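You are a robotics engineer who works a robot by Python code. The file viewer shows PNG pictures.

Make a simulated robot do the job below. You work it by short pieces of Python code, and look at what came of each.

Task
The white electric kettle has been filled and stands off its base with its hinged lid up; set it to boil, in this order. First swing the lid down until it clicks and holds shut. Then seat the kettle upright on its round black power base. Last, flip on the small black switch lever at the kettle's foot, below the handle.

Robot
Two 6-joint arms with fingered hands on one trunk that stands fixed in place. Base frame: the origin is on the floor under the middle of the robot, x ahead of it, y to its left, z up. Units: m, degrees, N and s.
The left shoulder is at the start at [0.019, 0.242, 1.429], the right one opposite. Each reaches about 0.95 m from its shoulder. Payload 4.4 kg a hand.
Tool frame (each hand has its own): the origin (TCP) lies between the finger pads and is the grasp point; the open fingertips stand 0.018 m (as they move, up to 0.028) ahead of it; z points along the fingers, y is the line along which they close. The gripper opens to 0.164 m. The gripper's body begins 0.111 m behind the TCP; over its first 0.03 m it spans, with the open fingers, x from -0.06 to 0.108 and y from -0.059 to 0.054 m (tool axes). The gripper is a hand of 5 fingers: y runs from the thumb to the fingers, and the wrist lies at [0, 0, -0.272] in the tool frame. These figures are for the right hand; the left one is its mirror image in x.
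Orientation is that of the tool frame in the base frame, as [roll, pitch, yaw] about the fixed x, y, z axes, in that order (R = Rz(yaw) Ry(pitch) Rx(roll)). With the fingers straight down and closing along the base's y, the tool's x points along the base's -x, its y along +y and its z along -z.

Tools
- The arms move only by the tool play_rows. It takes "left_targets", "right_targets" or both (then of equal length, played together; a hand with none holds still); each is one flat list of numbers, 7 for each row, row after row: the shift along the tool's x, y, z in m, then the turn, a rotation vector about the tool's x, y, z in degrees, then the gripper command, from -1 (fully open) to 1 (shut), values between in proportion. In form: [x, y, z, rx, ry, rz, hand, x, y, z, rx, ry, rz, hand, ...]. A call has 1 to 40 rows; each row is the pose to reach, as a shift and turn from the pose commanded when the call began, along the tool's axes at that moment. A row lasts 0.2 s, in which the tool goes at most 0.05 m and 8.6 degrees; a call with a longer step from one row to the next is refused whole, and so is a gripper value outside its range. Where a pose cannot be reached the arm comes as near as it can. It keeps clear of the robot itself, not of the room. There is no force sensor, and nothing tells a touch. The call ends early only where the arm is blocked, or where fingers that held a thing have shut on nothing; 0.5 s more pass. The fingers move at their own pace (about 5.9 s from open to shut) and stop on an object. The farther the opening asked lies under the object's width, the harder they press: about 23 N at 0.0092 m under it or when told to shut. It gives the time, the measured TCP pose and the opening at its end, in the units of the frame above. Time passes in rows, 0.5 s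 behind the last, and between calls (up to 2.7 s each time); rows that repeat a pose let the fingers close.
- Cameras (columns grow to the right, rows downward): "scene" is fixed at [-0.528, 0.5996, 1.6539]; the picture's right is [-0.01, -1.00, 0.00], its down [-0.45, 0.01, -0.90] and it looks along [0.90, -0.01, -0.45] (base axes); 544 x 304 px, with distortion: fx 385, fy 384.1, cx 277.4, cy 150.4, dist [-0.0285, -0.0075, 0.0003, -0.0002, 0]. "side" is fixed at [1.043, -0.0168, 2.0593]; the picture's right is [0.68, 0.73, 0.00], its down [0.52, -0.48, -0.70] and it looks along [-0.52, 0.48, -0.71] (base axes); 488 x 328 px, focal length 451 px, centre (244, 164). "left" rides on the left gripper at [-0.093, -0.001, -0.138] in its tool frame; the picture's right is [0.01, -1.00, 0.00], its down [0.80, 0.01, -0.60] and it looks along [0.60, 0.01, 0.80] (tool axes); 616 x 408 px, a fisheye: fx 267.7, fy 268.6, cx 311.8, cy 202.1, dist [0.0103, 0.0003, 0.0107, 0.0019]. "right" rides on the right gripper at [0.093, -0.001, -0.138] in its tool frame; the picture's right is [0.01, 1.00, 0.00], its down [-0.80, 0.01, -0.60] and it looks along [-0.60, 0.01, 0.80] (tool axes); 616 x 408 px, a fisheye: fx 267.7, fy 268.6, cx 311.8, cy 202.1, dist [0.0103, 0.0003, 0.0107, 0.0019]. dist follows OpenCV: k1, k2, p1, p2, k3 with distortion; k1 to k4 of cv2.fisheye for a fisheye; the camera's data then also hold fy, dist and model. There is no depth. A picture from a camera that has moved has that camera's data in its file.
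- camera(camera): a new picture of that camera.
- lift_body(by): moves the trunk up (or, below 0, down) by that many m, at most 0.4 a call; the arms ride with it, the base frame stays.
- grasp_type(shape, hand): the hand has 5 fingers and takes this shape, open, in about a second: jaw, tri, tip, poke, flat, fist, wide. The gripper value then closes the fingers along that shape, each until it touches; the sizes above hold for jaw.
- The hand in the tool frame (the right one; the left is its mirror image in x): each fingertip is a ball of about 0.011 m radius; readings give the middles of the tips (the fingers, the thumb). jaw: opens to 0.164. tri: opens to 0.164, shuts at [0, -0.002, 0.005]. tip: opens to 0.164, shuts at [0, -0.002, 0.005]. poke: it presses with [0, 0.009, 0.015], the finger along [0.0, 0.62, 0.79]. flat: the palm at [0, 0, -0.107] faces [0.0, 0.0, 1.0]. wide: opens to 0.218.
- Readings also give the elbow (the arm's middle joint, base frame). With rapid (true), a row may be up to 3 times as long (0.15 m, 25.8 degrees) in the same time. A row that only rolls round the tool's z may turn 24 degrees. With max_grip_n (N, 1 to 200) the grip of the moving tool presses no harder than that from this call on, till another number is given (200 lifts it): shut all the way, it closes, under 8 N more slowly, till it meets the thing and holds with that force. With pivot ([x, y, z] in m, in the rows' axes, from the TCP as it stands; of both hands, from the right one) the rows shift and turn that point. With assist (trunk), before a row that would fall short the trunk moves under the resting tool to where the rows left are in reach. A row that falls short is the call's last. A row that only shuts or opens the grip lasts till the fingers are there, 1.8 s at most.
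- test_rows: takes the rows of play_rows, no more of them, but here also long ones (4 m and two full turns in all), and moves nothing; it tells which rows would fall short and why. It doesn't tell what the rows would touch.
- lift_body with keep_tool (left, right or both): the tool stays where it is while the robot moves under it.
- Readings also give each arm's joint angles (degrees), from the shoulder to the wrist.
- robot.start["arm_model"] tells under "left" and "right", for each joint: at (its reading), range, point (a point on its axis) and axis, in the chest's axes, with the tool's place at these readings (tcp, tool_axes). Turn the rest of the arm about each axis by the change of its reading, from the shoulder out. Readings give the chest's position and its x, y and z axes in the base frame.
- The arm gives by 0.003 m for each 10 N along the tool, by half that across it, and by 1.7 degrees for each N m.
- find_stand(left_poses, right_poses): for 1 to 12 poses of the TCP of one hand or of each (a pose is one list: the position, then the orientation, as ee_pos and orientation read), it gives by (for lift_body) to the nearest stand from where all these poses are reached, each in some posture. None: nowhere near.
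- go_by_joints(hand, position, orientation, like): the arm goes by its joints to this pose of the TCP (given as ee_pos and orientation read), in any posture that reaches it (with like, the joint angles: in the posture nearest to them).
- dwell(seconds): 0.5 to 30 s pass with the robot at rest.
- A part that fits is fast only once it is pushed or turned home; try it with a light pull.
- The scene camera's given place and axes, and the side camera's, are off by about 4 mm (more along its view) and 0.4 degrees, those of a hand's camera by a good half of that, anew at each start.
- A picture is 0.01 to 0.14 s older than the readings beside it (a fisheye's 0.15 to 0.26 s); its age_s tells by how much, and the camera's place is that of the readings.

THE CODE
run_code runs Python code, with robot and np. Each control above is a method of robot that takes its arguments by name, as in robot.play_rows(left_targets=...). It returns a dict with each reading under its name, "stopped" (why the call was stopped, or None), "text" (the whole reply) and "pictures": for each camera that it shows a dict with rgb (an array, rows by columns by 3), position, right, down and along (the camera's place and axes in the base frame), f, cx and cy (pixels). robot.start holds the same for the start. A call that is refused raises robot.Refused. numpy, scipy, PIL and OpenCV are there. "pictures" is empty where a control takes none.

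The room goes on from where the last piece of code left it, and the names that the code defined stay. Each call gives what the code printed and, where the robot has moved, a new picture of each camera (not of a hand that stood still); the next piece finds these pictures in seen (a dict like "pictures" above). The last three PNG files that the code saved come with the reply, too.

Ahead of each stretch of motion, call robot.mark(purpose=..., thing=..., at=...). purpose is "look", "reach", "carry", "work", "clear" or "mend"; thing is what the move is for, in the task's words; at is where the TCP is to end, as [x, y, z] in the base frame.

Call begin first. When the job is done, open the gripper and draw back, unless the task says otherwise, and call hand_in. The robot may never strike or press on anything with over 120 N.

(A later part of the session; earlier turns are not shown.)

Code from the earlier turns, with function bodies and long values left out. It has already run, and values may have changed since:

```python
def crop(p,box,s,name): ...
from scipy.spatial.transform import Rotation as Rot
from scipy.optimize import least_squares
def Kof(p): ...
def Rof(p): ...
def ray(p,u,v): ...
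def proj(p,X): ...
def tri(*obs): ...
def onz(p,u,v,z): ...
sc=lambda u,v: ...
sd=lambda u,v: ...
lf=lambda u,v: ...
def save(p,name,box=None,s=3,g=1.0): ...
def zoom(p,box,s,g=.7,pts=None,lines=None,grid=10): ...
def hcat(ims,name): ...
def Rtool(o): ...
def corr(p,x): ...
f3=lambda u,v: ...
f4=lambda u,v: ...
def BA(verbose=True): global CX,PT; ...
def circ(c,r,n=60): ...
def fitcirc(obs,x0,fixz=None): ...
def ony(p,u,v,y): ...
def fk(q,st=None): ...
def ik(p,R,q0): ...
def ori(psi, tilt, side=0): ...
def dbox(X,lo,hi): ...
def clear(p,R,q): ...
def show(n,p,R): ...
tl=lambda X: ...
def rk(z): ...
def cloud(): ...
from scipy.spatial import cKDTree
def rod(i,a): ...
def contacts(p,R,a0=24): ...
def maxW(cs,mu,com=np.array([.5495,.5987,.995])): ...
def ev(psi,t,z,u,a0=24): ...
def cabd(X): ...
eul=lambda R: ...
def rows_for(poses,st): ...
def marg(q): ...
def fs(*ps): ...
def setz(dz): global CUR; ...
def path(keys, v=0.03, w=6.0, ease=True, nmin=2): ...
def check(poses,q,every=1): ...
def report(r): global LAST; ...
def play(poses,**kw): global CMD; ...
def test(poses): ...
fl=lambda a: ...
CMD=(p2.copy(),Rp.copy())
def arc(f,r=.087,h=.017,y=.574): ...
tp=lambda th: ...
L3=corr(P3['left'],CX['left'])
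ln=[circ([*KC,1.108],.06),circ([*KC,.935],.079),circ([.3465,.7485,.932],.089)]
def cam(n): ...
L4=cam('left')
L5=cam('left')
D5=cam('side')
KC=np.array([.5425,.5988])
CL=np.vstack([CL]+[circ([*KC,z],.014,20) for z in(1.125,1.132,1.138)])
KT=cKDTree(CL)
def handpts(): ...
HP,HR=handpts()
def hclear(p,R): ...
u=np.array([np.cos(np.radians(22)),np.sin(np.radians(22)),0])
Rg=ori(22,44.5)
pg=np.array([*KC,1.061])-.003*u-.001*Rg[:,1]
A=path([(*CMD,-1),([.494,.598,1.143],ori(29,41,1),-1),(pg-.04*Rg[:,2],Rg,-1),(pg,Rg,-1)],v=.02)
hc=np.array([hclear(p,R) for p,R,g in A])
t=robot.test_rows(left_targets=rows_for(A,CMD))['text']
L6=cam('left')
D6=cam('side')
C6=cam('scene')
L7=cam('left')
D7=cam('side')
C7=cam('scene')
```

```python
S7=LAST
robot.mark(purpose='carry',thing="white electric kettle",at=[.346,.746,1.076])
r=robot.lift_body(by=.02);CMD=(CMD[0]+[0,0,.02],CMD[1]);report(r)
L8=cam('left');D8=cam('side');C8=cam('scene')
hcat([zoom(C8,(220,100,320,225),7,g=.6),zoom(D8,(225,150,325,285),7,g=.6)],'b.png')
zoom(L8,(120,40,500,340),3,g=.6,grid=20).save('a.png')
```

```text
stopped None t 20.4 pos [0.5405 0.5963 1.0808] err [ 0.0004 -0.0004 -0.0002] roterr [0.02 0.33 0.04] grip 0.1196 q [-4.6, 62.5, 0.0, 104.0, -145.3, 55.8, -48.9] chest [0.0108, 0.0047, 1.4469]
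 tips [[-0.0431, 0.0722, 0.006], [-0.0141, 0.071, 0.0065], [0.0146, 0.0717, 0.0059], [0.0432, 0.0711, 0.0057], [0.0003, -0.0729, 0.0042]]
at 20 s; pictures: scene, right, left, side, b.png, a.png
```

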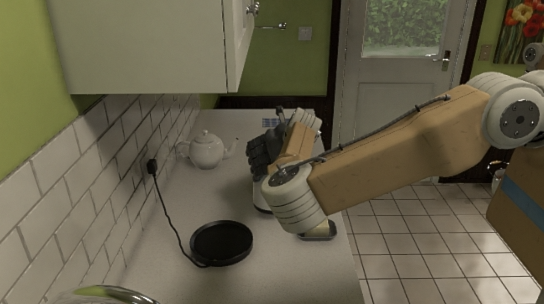

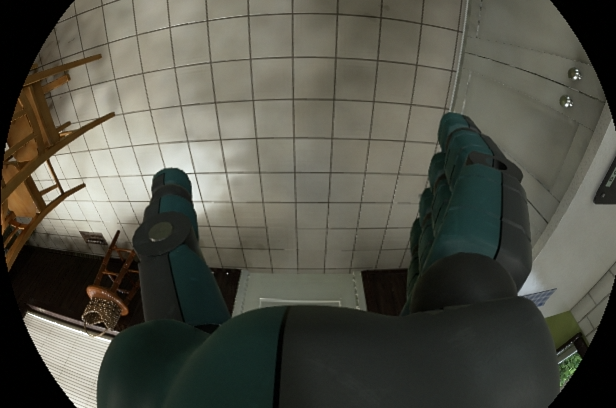

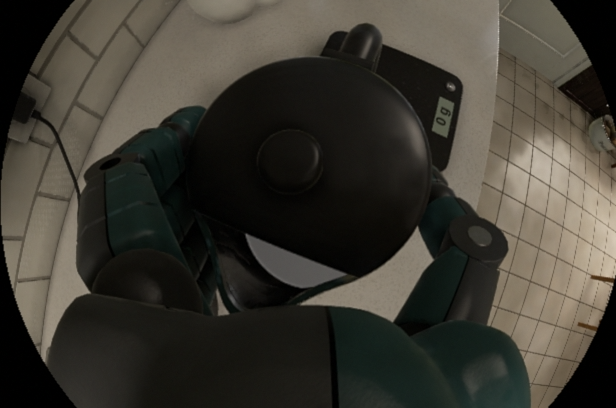

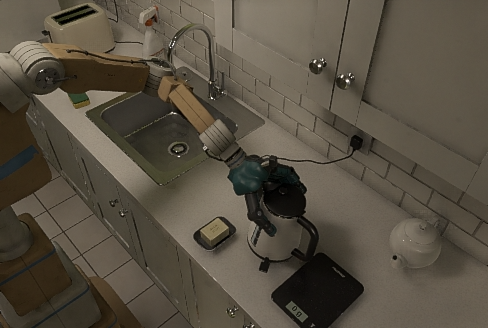

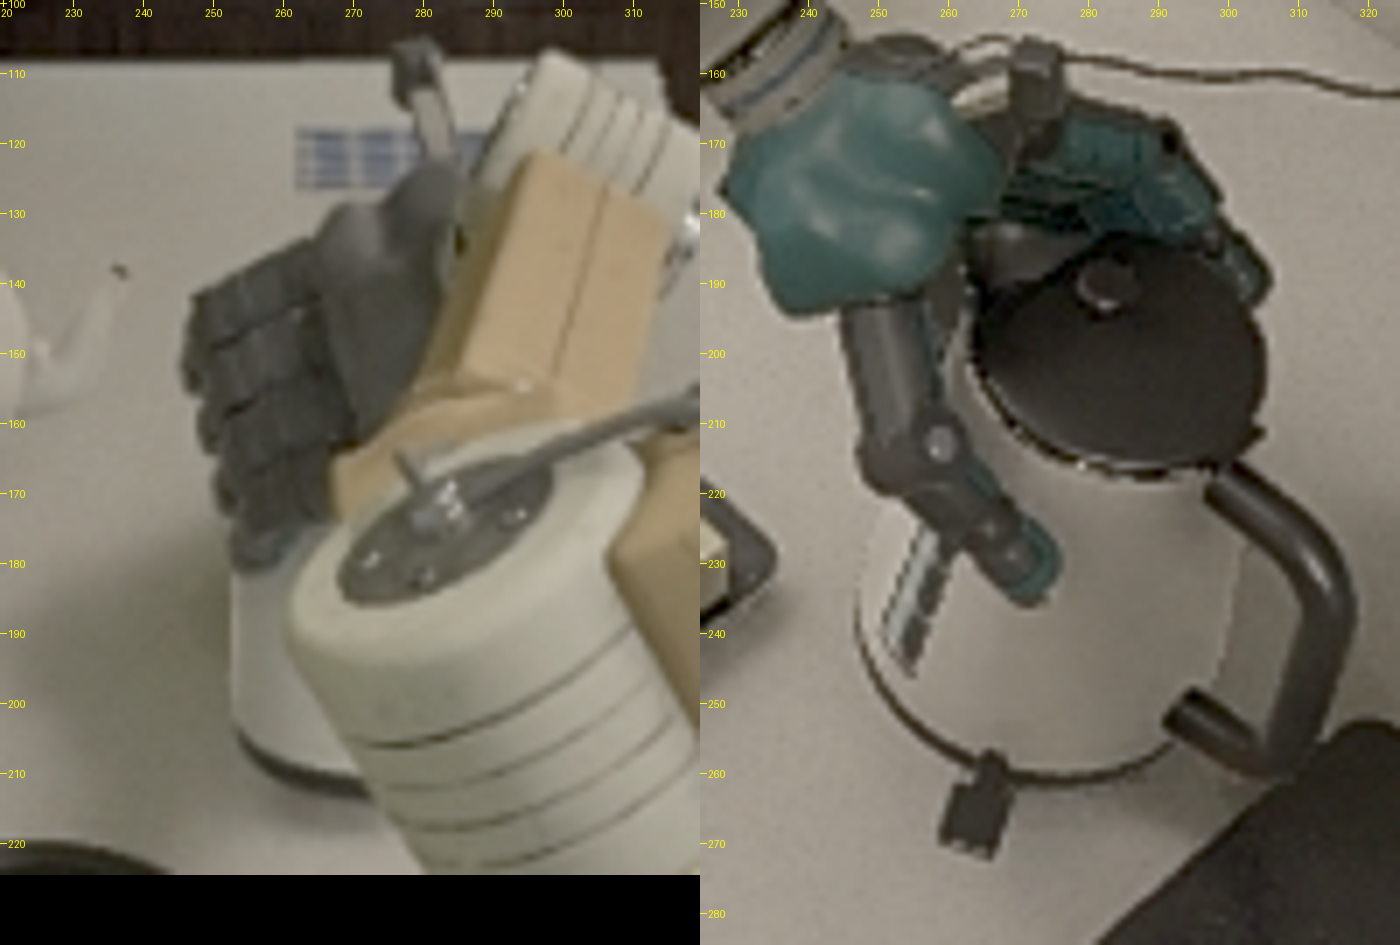

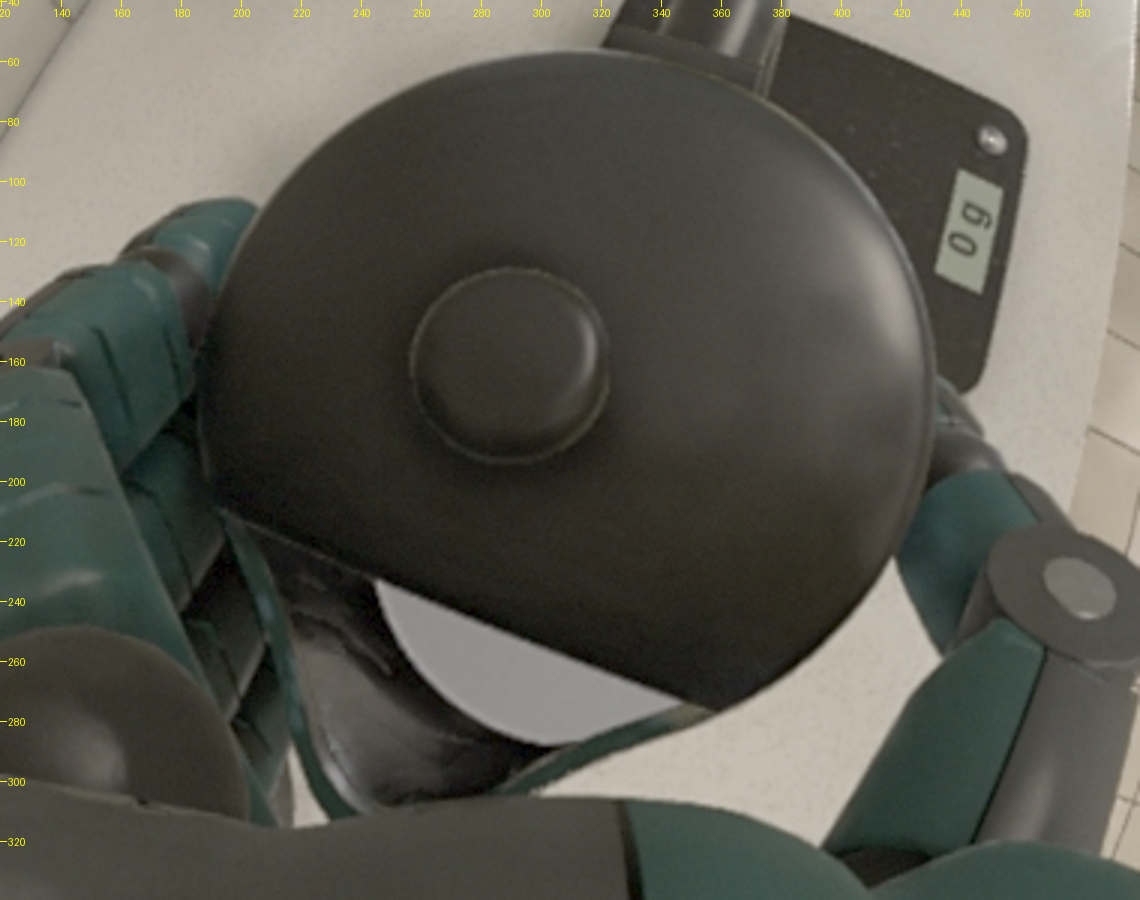

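```python
# kettle frame: origin at foot centre, x to the handle
KP=dict(knob=[-.0143,0,.2195],cL=[-.0432,.0415,.1925],cR=[-.0432,-.0415,.1925],lev1=[.0512,-.113,.0205],lev2=[.0719,-.1017,.0215],hR=[.0605,-.0135,.198])
def kpose(x): return np.array(x[:3]),Rot.from_rotvec([x[3],x[4],0]).as_matrix()@Rot.from_euler('z',x[5]).as_matrix()
CIRC=dict(foot=circ([0,0,0],.0766,900),lid=circ([0,0,.195],.0595,1500))
def kres(x,obs):
    p,R=kpose(x);r=[]
    for c,n,uv,s in obs:
        if n in KP: r+=list((proj(c,R@KP[n]+p)[0]-uv)/s)
        else:
            C=proj(c,CIRC[n]@R.T+p);m=C.mean(0)
            for q in uv:
                j=np.linalg.norm(C-q,axis=1).argmin();t=C[(j+2)%len(C)]-C[j-2];nn=np.array([t[1],-t[0]])/np.linalg.norm(t);nn*=np.sign(nn@(C[j]-m));r.append((q-C[j])@nn/s)
    return np.array(r)
def kfit(obs,x0):
    o=least_squares(kres,x0,args=(obs,),x_scale=[.001]*3+[.01]*3);p,R=kpose(o.x)
    F=CIRC['foot']@R.T+p
    print('foot',p,'tilt',np.degrees(np.arccos(R[2,2])).round(1),'toward',np.degrees(np.arctan2(R[1,2],R[0,2])).round(0),'yaw',np.degrees(o.x[5]).round(1),'low',F[F[:,2].argmin()],'res',o.fun.round(1));return o.x
a3=lambda u,v:(120+(u+.5)/3-.5,40+(v+.5)/3-.5)
x7=kfit([(L7,'knob',a3(524,427),2),(L7,'cR',a3(712,742),2),(L7,'lid',[a3(580,47),a3(946,400),a3(260,205),a3(860,175),a3(860,640)],2),(D7,'knob',(279,194.3),.5),(D7,'lev1',(263.5,274.7),.5),(D7,'lev2',(271.5,277),.5),(D7,'foot',[(278,266.5),(288,265),(262,260.5),(256,254.5)],.5),(C7,'foot',[(260,216.3),(253,211),(268,218.5)],.5)],[*KC,.912,0,0,0])
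x8=kfit([(L8,'knob',a3(510,366),2),(L8,'cR',a3(716,710),2),(L8,'cL',a3(218,508),2),(L8,'lid',[a3(580,50),a3(936,400),a3(260,205),a3(850,165),a3(860,610),a3(198,420)],2),(D8,'knob',(282.5,190),.5),(D8,'lev1',(258.3,270),.5),(D8,'lev2',(266.3,272.3),.5),(D8,'foot',[(274,262),(285,260),(256,255.3),(249,247)],.5),(C8,'foot',[(260,210.3),(254,205.5),(270,213.7)],.5)],[*KC,.93,0,0,0])
for s,x in((S7,x7),(LAST,x8)):
    p,R=kpose(x);W=np.array(s['left_fingertips'])@Rtool(s['left_orientation']).T+s['left_ee_pos'];T=(W-p)@R
    print(np.c_[np.hypot(T[:,0],T[:,1])-rk(T[:,2]+.912),np.degrees(np.arctan2(T[:,1],T[:,0])),T[:,2]])
```

```text
foot [0.546  0.5984 0.9115] tilt 1.1 toward -165.0 yaw -0.8 low [0.4722 0.578  0.91  ] res [-0.8 -0.4  0.8 -0.3 -0.4  0.2  1.   0.1  0.3 -1.4  0.3 -0.  -1.  -0.  -1.2 -0.2 -1.  -0.5  0.3  0.2 -0.5  0.3]
foot [0.5313 0.5857 0.9325] tilt 6.8 toward 45.0 yaw -0.1 low [0.5849 0.6397 0.9235] res [-1.6 -1.1  1.1  0.9  0.7 -0.1  0.3 -1.   1.6 -0.1 -0.2  0.9  0.2 -0.7  0.5 -2.1  0.6 -1.2 -0.6 -1.4  0.1  0.7 -2.   0.5 -0.4]
[[  0.0167  88.4063   0.1732]
 [  0.0087 103.7362   0.1534]
 [  0.0058 120.2816   0.1337]
 [  0.0091 135.8506   0.1147]
 [  0.0073 -67.5964   0.1437]]
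[[  0.0144  90.2458   0.1818]
 [  0.007  103.8961   0.1591]
 [  0.0061 118.948    0.1374]
 [  0.0084 132.5844   0.1155]
 [  0.0074 -68.251    0.1425]]
at 20 s; pictures: none, as the robot has not moved
```

```python
S8=LAST
r=robot.lift_body(by=.033);CMD=(CMD[0]+[0,0,.033],CMD[1]);report(r)
L9=cam('left');D9=cam('side');C9=cam('scene');S9=LAST
zoom(L9,(120,40,500,340),3,g=.6,grid=20).save('a.png')
BC=np.array([.348,.7487])
zoom(L5,(170,135,290,270),7,g=.5,lines=[circ([*BC,.927],.0785),circ([*BC,.932],.088)]).save('c.png')
def tool(s): return np.array(s['left_ee_pos']),Rtool(s['left_orientation'])
def inhand(s,x):
    t,T=tool(s);p,R=kpose(x);return T.T@(p-t),T.T@R
h7=inhand(S7,[.5428,.5978,.912,0,0,0]);h8=inhand(S8,x8)
Rc=ori(65,44.5)
pf=np.array([*BC,.926])-Rc@h7[0];print('final tcp',pf)
F=(CIRC['foot']@h8[1].T+h8[0])@Rc.T;lo=F[F[:,2].argmin()];fc=Rc@h8[0]
pt=np.array([BC[0]-fc[0],BC[1]-fc[1],.926-lo[2]]);print('touch tcp',pt)
setz(.053)
ph=pt+[0,0,.018]
A=path([(*CMD,1),([.445,.675,1.115],ori(45,44.5),1),(ph,Rc,1)],v=.02,w=4)
check(A,LAST['left_joint angles'],2);test(A+[(pt,Rc,1),(pf,Rc,1)])
```

```text
stopped None t 21.5 pos [0.5416 0.597  1.1142] err [0.0015 0.0003 0.0002] roterr [-0.07  0.19  0.  ] grip 0.1195 q [-4.6, 62.5, 0.0, 104.0, -145.4, 55.6, -48.9] chest [0.0116, 0.006, 1.4802]
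 tips [[-0.0422, 0.0716, 0.0056], [-0.0141, 0.071, 0.0065], [0.0146, 0.0717, 0.0059], [0.0432, 0.0711, 0.0057], [0.0003, -0.0729, 0.0042]]
final tcp [0.3464 0.7462 1.0729]
touch tcp [0.3468 0.7622 1.0831]
1 [0.533 0.602 1.114] [  -6.   63.    0.  104. -146.   55.  -47.] 0.0 tips 0.265 [0.139, 0.128, 0.123, 0.094] kettle 0.019
3 [0.515 0.617 1.115] [  -8.   65.    0.  105. -148.   56.  -40.] 0.0 tips 0.265 [0.137, 0.122, 0.122, 0.088] kettle -0.0
5 [0.491 0.636 1.115] [ -11.   68.    0.  107. -151.   58.  -31.] 0.0 tips 0.264 [0.134, 0.115, 0.12, 0.08] kettle -0.01
7 [0.463 0.659 1.115] [ -15.   72.    0.  108. -152.   59.  -22.] 0.0 tips 0.264 [0.132, 0.109, 0.115, 0.07] kettle -0.01
9 [0.434 0.684 1.115] [ -19.   76.    0.  108. -153.   60.  -13.] 0.0 tips 0.264 [0.132, 0.107, 0.108, 0.06] kettle -0.01
11 [0.406 0.709 1.112] [ -23.   79.    0.  108. -153.   60.   -5.] 0.0 tips 0.267 [0.134, 0.109, 0.101, 0.051] kettle 0.009
13 [0.381 0.731 1.108] [ -26.   81.    0.  107. -153.   60.    1.] 0.0 tips 0.271 [0.138, 0.113, 0.095, 0.043] kettle 0.043
15 [0.361 0.749 1.104] [ -28.   83.    0.  105. -153.   59.    5.] 0.0 tips 0.275 [0.143, 0.117, 0.091, 0.038] kettle 0.072
17 [0.347 0.762 1.101] [ -30.   84.    0.  104. -152.   59.    7.] 0.0 tips 0.278 [0.146, 0.12, 0.088, 0.035] kettle 0.092
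every row is in reach
left fingertips at the last pose, as now bent (base frame): [[0.297, 0.808, 1.099], [0.288, 0.789, 1.078], [0.279, 0.771, 1.059], [0.271, 0.752, 1.038], [0.414, 0.718, 1.07]]
at 21 s; pictures: scene, right, left, side, a.png, c.png
```

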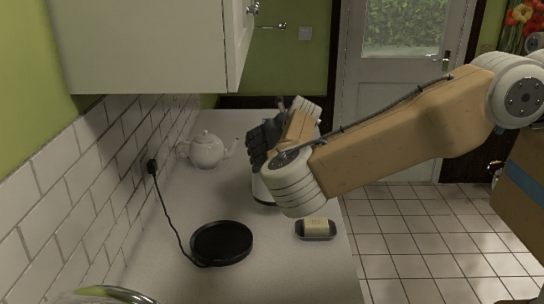

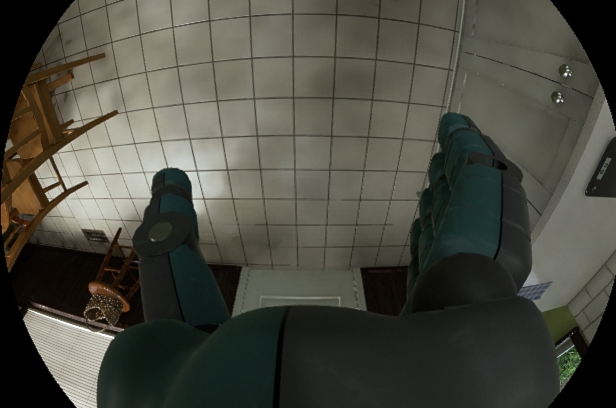

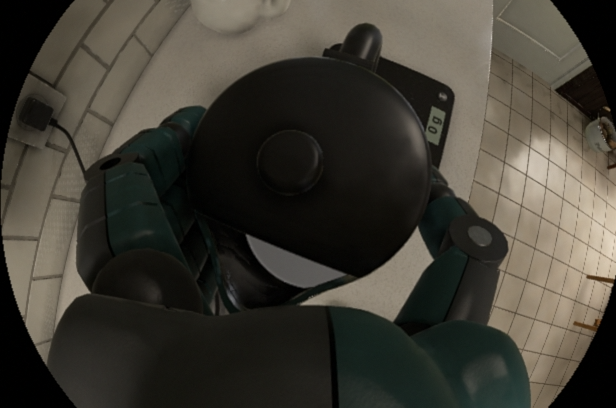

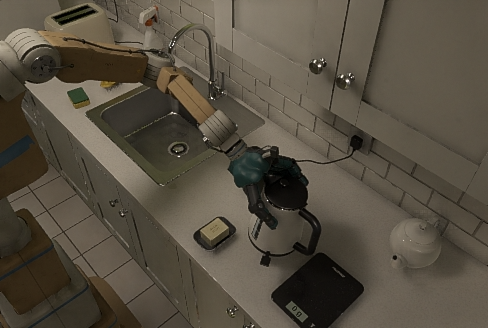

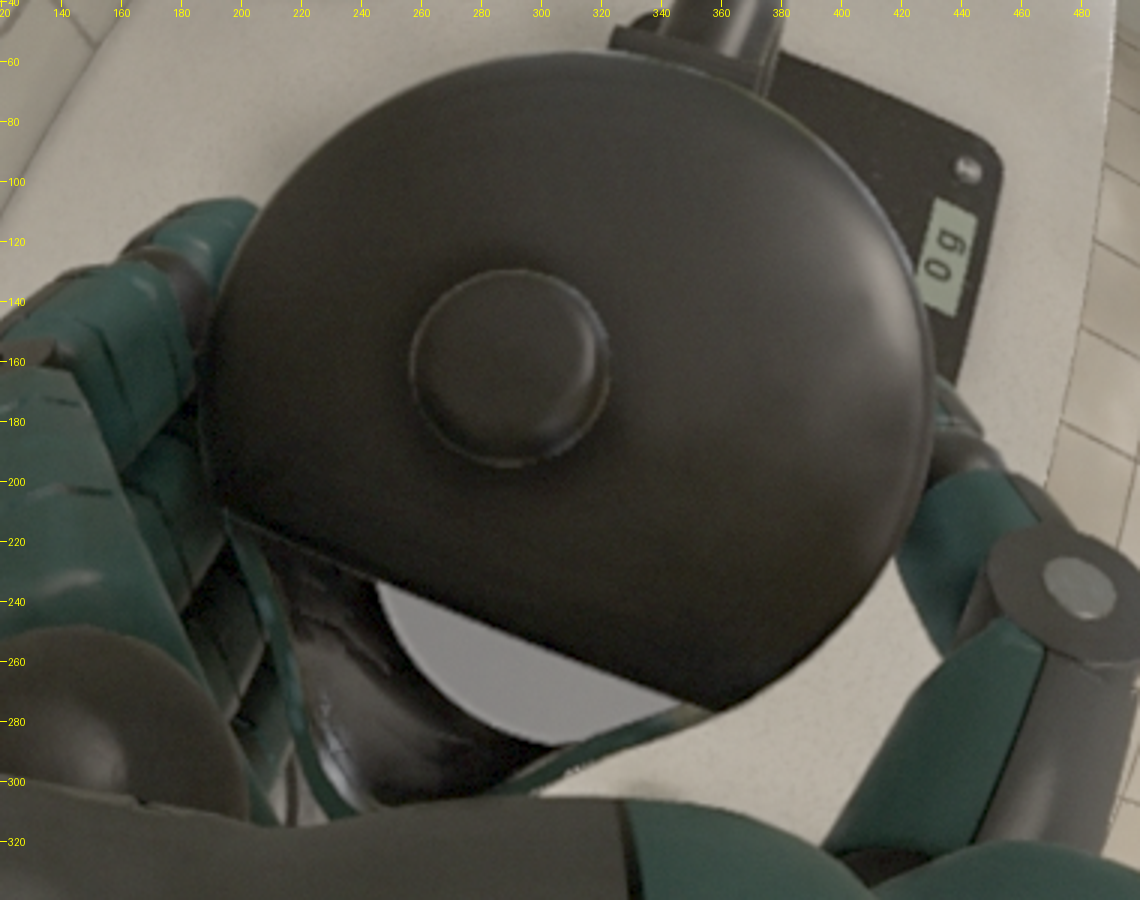

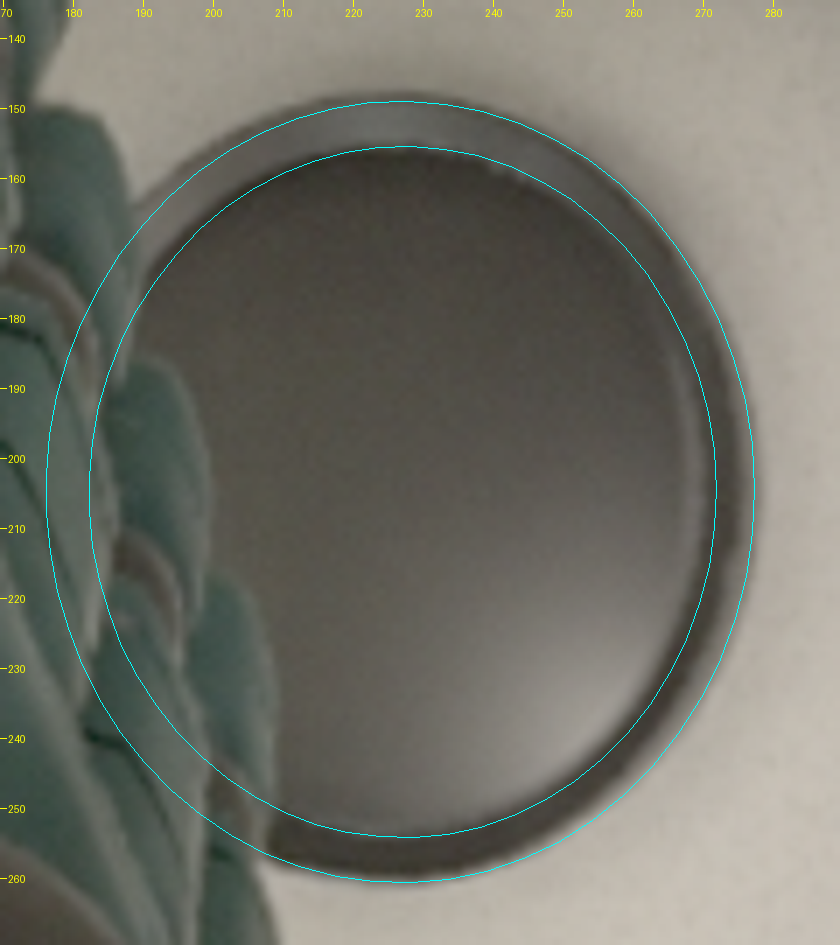

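```python
robot.mark(purpose='carry',thing="white electric kettle",at=fl(pf))
r=play(A)
L10=cam('left');D10=cam('side');C10=cam('scene');S10=LAST
t,T=tool(LAST);kp,kR=t+T@h8[0],T@h8[1]
print(kp)
KPs=np.array(list(KP.values()))
hcat([zoom(C10,(175,130,275,275),7,g=.55,pts=np.vstack([CIRC['foot'][::30],KPs])@kR.T+kp),zoom(D10,(225,85,325,215),8,g=.55,pts=np.vstack([CIRC['foot'][::30],KPs])@kR.T+kp)],'b.png')
zoom(L10,(120,40,500,340),3,g=.6,grid=20).save('a.png')
```

```text
stopped None t 25.5 pos [0.3464 0.7618 1.1   ] err [-0.0004 -0.0004 -0.0011] roterr [-0.09  0.28  0.31] grip 0.1195 q [-29.4, 83.7, 0.0, 105.3, -152.3, 60.3, 7.8] chest [0.0084, 0.0072, 1.4807]
 tips [[-0.0422, 0.0716, 0.0056], [-0.0141, 0.071, 0.0065], [0.0146, 0.0717, 0.0059], [0.0432, 0.0711, 0.0057], [0.0003, -0.0729, 0.0042]]
[0.3469 0.7481 0.9517]
at 25 s; pictures: scene, left, side, b.png, a.png
```

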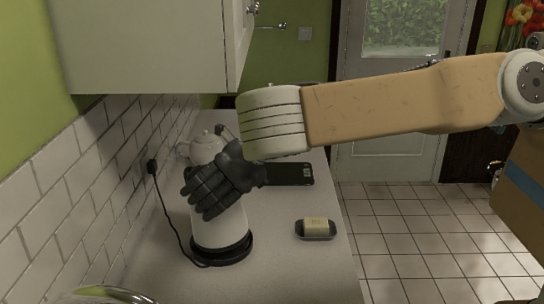

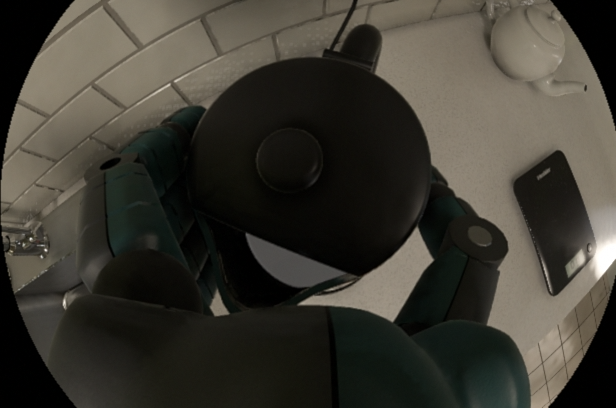

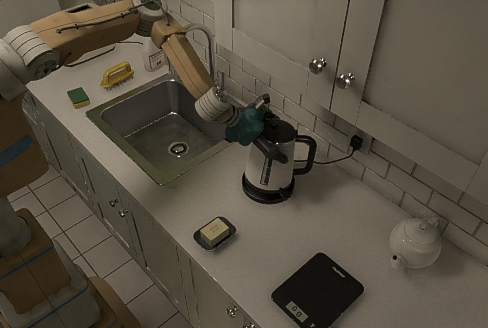

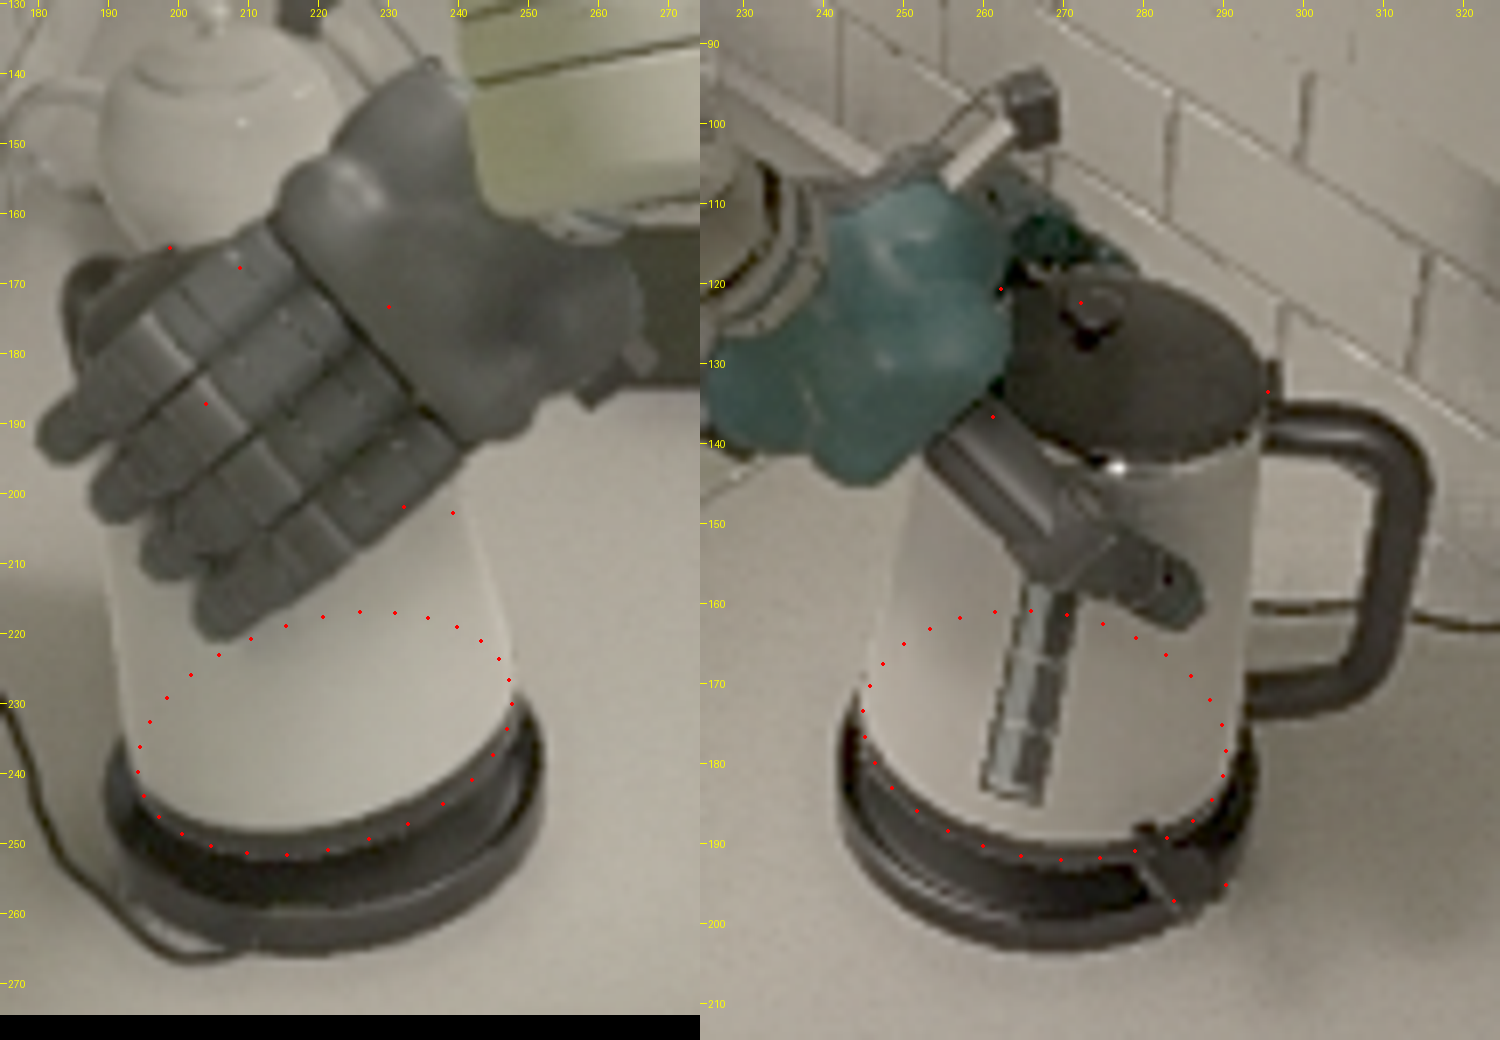

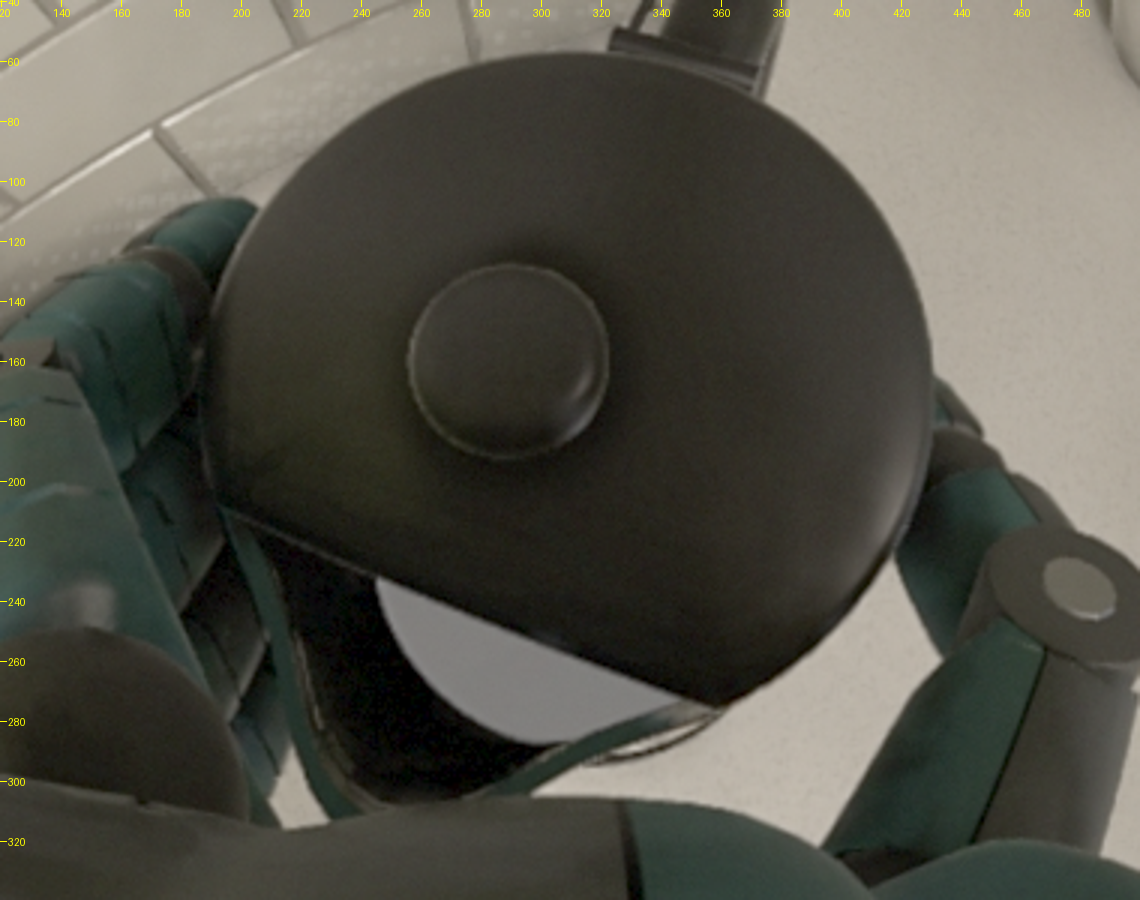

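```python
o=np.array([.0008,.0008,0])
A=[(ph+o-[0,0,d],Rc,1) for d in(.005,.011,.016)]
A+=[(pt+o+(pf-pt)*[s,s,s**1.1],Rc,1) for s in(.05,.3,.55,.8,1)]
r=play(A)
L11=cam('left');D11=cam('side');C11=cam('scene');S11=LAST
kp=np.array([*BC,.926]);kR=Rot.from_euler('z',43,degrees=True).as_matrix()
hcat([zoom(C11,(175,130,275,275),7,g=.55,pts=np.vstack([CIRC['foot'][::30],KPs])@kR.T+kp),zoom(D11,(225,85,325,215),8,g=.55,pts=np.vstack([CIRC['foot'][::30],KPs])@kR.T+kp)],'b.png')
zoom(L11,(120,40,500,340),3,g=.6,grid=20).save('a.png')
```

```text
stopped None t 27.4 pos [0.3473 0.7481 1.0777] err [0.0001 0.0011 0.0048] roterr [ 0.76  0.66 -0.19] grip 0.1194 q [-25.5, 74.5, 0.0, 105.4, -158.6, 64.7, 2.2] chest [0.0073, 0.0049, 1.4805]
 tips [[-0.0422, 0.0716, 0.0056], [-0.0141, 0.071, 0.0065], [0.0146, 0.0712, 0.0065], [0.0432, 0.0711, 0.0057], [0.0003, -0.0729, 0.0042]]
at 27 s; pictures: scene, left, side, b.png, a.png
```

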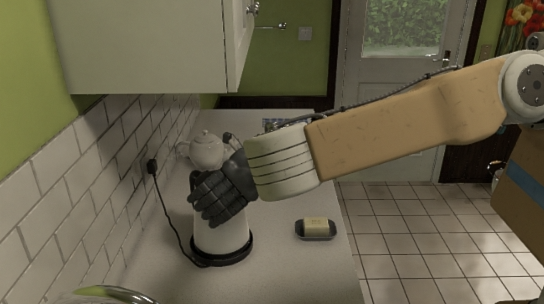

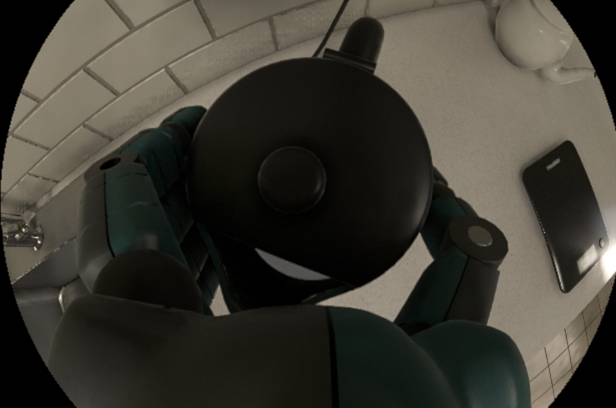

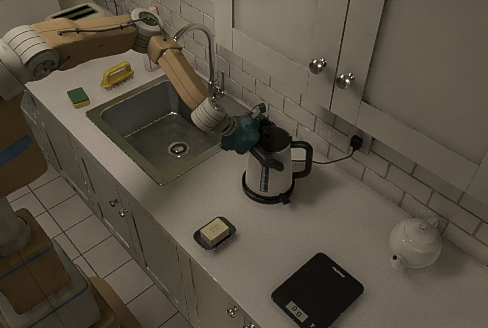

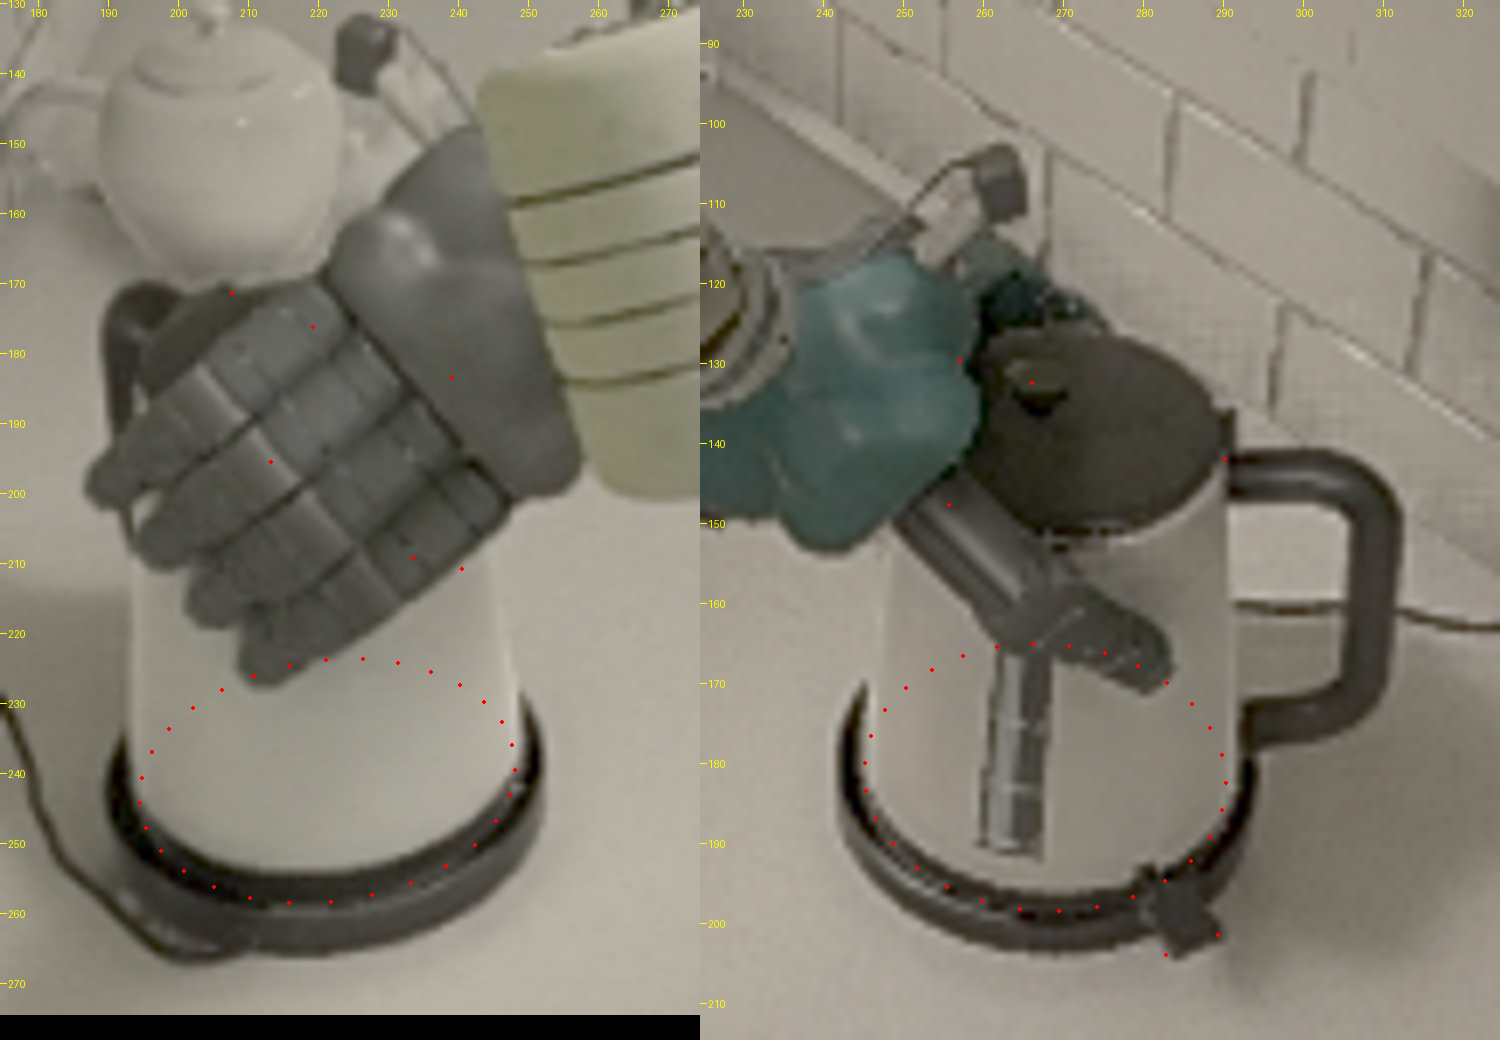

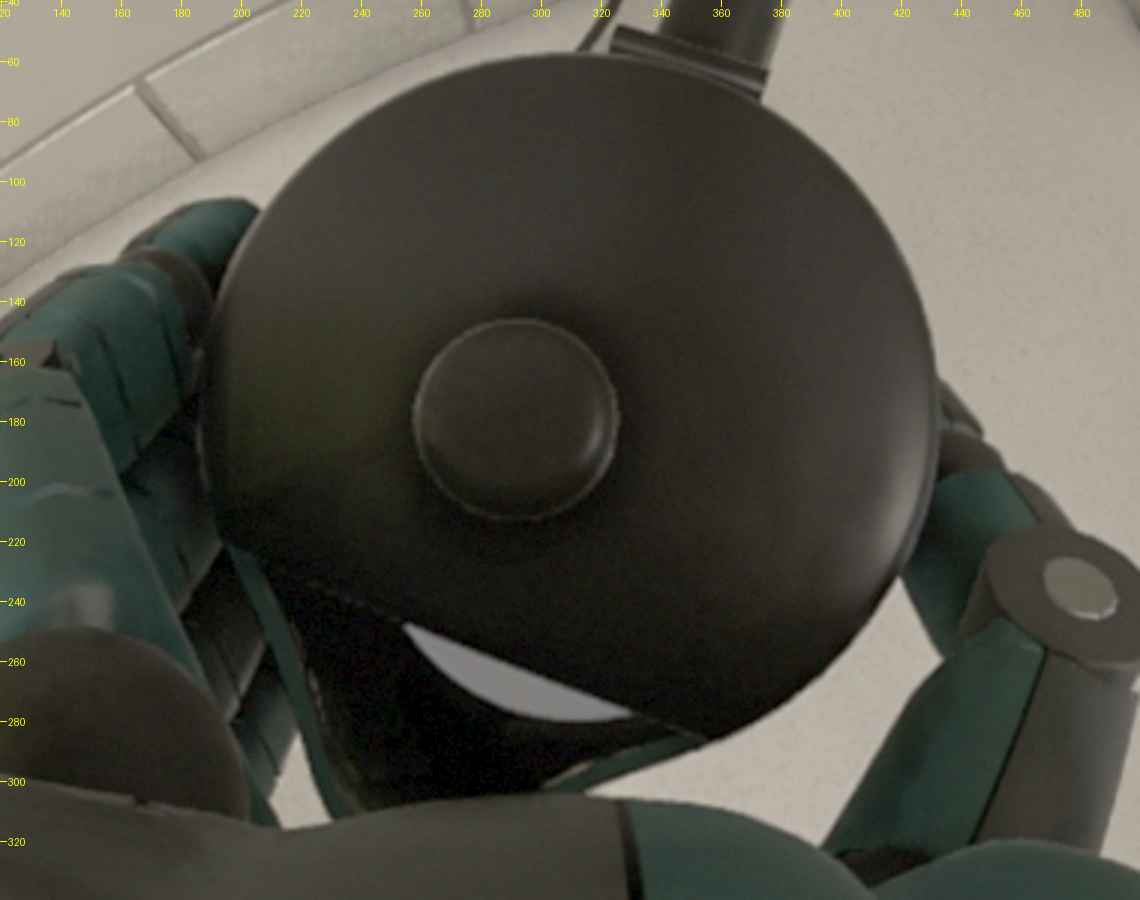

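```python
KC2=np.array([.3485,.7495]);Rz=Rot.from_euler('z',43.5,degrees=True).as_matrix()
CL2=(CL-[*KC,.912])@Rz.T+[*KC2,.927];KT=cKDTree(CL2);KT2=KT
F4=np.array([.043,.0928,.006])
lev=np.array([*(KC2+.110*np.array([np.cos(np.radians(-16.8)),np.sin(np.radians(-16.8))])),.949]);print(lev)
Rv=ori(72,38)
pv=lev+[0,0,.011+.03]-Rv@F4
pr=CMD[0]+[0,.001,.004]
B=path([(pr,Rc,-1),([.339,.706,1.108],ori(70,42),-1),([.355,.655,1.14],ori(75,39),-1),([.44,.622,1.14],ori(74,35),-1),([.535,.645,1.095],ori(72,36),-1),(pv,Rv,-1)],v=.028)
q=LAST['left_joint angles']
for p,R,g in B:
    q,e=ik(p,R,q);print(p.round(3),q.round(0),round(e,3),fl(hclear(p,R)),fl(clear(p,R,q).values()))
test([(pr,Rc,-1)]+B+[(pv-[0,0,.05],Rv,-1)])
print(ik(pv-[0,0,.05],Rv,q))
```

```text
[0.4538 0.7177 0.949 ]
[0.344 0.739 1.084] [ -27.   77.    0.  107. -156.   65.    5.] 0.0 [0.015, 0.009, 0.036] [0.162, 0.137, 0.114, 0.062]
[0.341 0.727 1.093] [ -27.   79.    0.  109. -154.   67.    8.] 0.0 [0.017, 0.018, 0.051] [0.152, 0.128, 0.113, 0.058]
[0.339 0.714 1.102] [ -27.   81.    0.  112. -152.   70.   11.] 0.0 [0.018, 0.028, 0.067] [0.142, 0.118, 0.113, 0.056]
[0.339 0.698 1.113] [ -26.   83.    0.  114. -149.   74.   13.] 0.0 [0.019, 0.041, 0.086] [0.13, 0.107, 0.115, 0.056]
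[0.344 0.679 1.128] [ -23.   83.    0.  117. -146.   80.   14.] 0.0 [0.018, 0.058, 0.11] [0.119, 0.092, 0.118, 0.058]
[0.351 0.661 1.139] [ -18.   81.    0.  118. -145.   86.   13.] 0.0 [0.018, 0.077, 0.129] [0.114, 0.083, 0.123, 0.062]
[0.364 0.647 1.14 ] [ -14.   76.    0.  118. -145.   91.   10.] 0.0 [0.015, 0.095, 0.138] [0.116, 0.084, 0.128, 0.068]
[0.387 0.635 1.14 ] [  -7.   70.    0.  116. -148.   96.    4.] 0.0 [0.015, 0.12, 0.144] [0.119, 0.086, 0.133, 0.079]
[0.416 0.625 1.14 ] [  -0.   63.    0.  112. -151.  100.   -2.] 0.0 [0.022, 0.146, 0.148] [0.121, 0.088, 0.136, 0.095]
[0.443 0.622 1.14 ] [   5.   58.    0.  108. -155.  102.   -7.] 0.0 [0.022, 0.167, 0.151] [0.122, 0.089, 0.137, 0.111]
[0.471 0.624 1.135] [  10.   54.    0.  103. -159.  102.  -12.] 0.0 [0.021, 0.183, 0.15] [0.125, 0.093, 0.138, 0.129]
[0.499 0.63  1.123] [  14.   50.    0.   96. -164.   99.  -16.] 0.0 [0.027, 0.197, 0.147] [0.132, 0.102, 0.14, 0.136]
[0.522 0.637 1.109] [  16.   48.    0.   91. -164.   95.  -19.] 0.006 [0.037, 0.206, 0.144] [0.141, 0.114, 0.136, 0.127]
[0.535 0.645 1.096] [  18.   48.    0.   86. -164.   92.  -21.] 0.011 [0.045, 0.208, 0.138] [0.151, 0.126, 0.131, 0.121]
[0.54  0.654 1.083] [  18.   47.    0.   83. -164.   89.  -22.] 0.013 [0.045, 0.203, 0.13] [0.161, 0.137, 0.128, 0.118]
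[0.545 0.667 1.069] [  18.   47.    0.   79. -164.   85.  -23.] 0.015 [0.043, 0.195, 0.12] [0.172, 0.15, 0.125, 0.115]
[0.548 0.681 1.055] [  19.   47.    0.   75. -164.   81.  -24.] 0.017 [0.038, 0.188, 0.109] [0.184, 0.164, 0.124, 0.114]
[0.55  0.694 1.042] [  19.   47.    0.   71. -164.   78.  -25.] 0.018 [0.034, 0.18, 0.1] [0.196, 0.176, 0.125, 0.115]
[0.551 0.707 1.031] [  20.   47.    0.   67. -164.   74.  -26.] 0.019 [0.028, 0.173, 0.093] [0.208, 0.188, 0.128, 0.118]
[0.551 0.718 1.021] [  20.   47.    0.   64. -164.   72.  -27.] 0.02 [0.024, 0.168, 0.088] [0.218, 0.198, 0.131, 0.121]
left hand would fall short: row 14, 15, 16, 17, 18, 19, 20, 21, 22 (row 14: joint 4 at its end (1 is at the shoulder); short by 0.027 m and 1.0 degrees; another posture of the arm reaches the last pose; with assist the robot looks for a place from which the rows are in reach)
left fingertips at the last pose, as now bent (base frame): [[0.495, 0.776, 0.993], [0.488, 0.754, 0.975], [0.482, 0.733, 0.958], [0.474, 0.711, 0.94], [0.622, 0.698, 0.968]]
(array([  21.4363,   43.7946,    0.    ,   55.38  , -164.    ,   63.7497,  -29.4659]), np.float64(0.026536913809162035))
at 27 s; pictures: scene, side
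```

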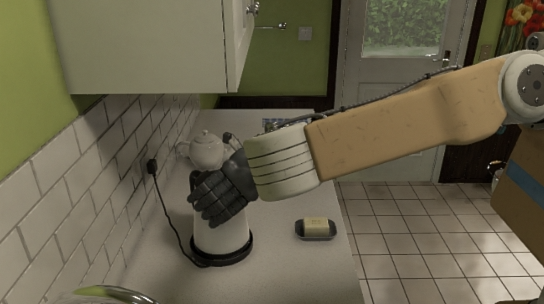

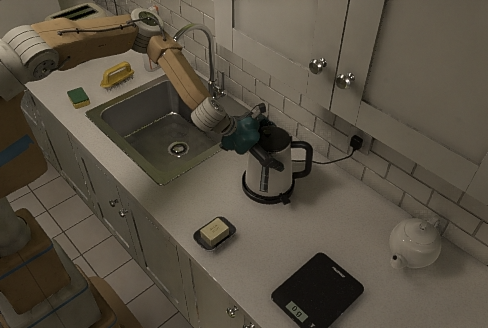

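```python
for psi,t,sdd in [(58,32,0),(45,35,0),(35,38,0),(30,35,0),(45,30,-5),(55,30,-8),(45,35,-10),(60,30,-10),(40,33,-6)]:
    R=ori(psi,t,sdd);o=[]
    for dz in (.03,-.02):
        p=lev+[0,0,.011+dz]-R@F4;q,e=ik(p,R,[20,47,0,64,-150,72,-27]);o+=[p.round(3),q.round(0),round(e,3),fl(hclear(p,R))]
    print(psi,t,sdd,*o)
```

```text
58 32 0 [0.55  0.697 1.018] [  17.   47.    0.   68. -159.   70.  -39.] 0.0 [0.024, 0.161, 0.081] [0.55  0.697 0.968] [  18.   43.    0.   61. -163.   64.  -40.] 0.0 [0.021, 0.155, 0.076]
45 35 0 [0.542 0.675 1.02 ] [   9.   49.    0.   79. -155.   65.  -46.] 0.0 [0.024, 0.152, 0.071] [0.542 0.675 0.97 ] [  10.   45.    0.   72. -159.   58.  -48.] 0.0 [0.02, 0.146, 0.065]
35 38 0 [0.532 0.659 1.021] [   2.   52.    0.   85. -151.   57.  -51.] 0.0 [0.023, 0.142, 0.059] [0.532 0.659 0.971] [   3.   46.    0.   78. -154.   52.  -55.] 0.0 [0.018, 0.137, 0.053]
30 35 0 [0.528 0.653 1.02 ] [   2.   54.    0.   84. -144.   57.  -59.] 0.0 [0.023, 0.138, 0.052] [0.528 0.653 0.97 ] [   3.   48.    0.   77. -147.   52.  -63.] 0.0 [0.017, 0.133, 0.047]
45 30 -5 [0.54  0.674 1.024] [   9.   53.    0.   76. -142.   63.  -51.] 0.0 [0.024, 0.142, 0.061] [0.54  0.674 0.974] [  10.   48.    0.   69. -145.   58.  -55.] 0.0 [0.019, 0.137, 0.056]
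55 30 -8 [0.544 0.688 1.028] [  11.   53.    0.   74. -144.   64.  -43.] 0.0 [0.024, 0.142, 0.064] [0.544 0.688 0.978] [  12.   48.    0.   67. -148.   58.  -46.] 0.0 [0.02, 0.137, 0.058]
45 35 -10 [0.534 0.67  1.033] [   2.   56.    0.   82. -140.   54.  -49.] 0.0 [0.022, 0.13, 0.051] [0.534 0.67  0.983] [   4.   50.    0.   75. -143.   50.  -53.] 0.0 [0.016, 0.124, 0.046]
60 30 -10 [0.545 0.695 1.031] [  12.   53.    0.   73. -145.   64.  -39.] 0.0 [0.024, 0.14, 0.063] [0.545 0.695 0.981] [  13.   48.    0.   66. -148.   58.  -42.] 0.0 [0.02, 0.135, 0.058]
40 33 -6 [0.534 0.665 1.027] [   4.   55.    0.   81. -140.   58.  -54.] 0.0 [0.023, 0.135, 0.054] [0.534 0.665 0.977] [   5.   50.    0.   74. -143.   53.  -58.] 0.0 [0.018, 0.13, 0.048]
at 27 s; pictures: none, as the robot has not moved
```

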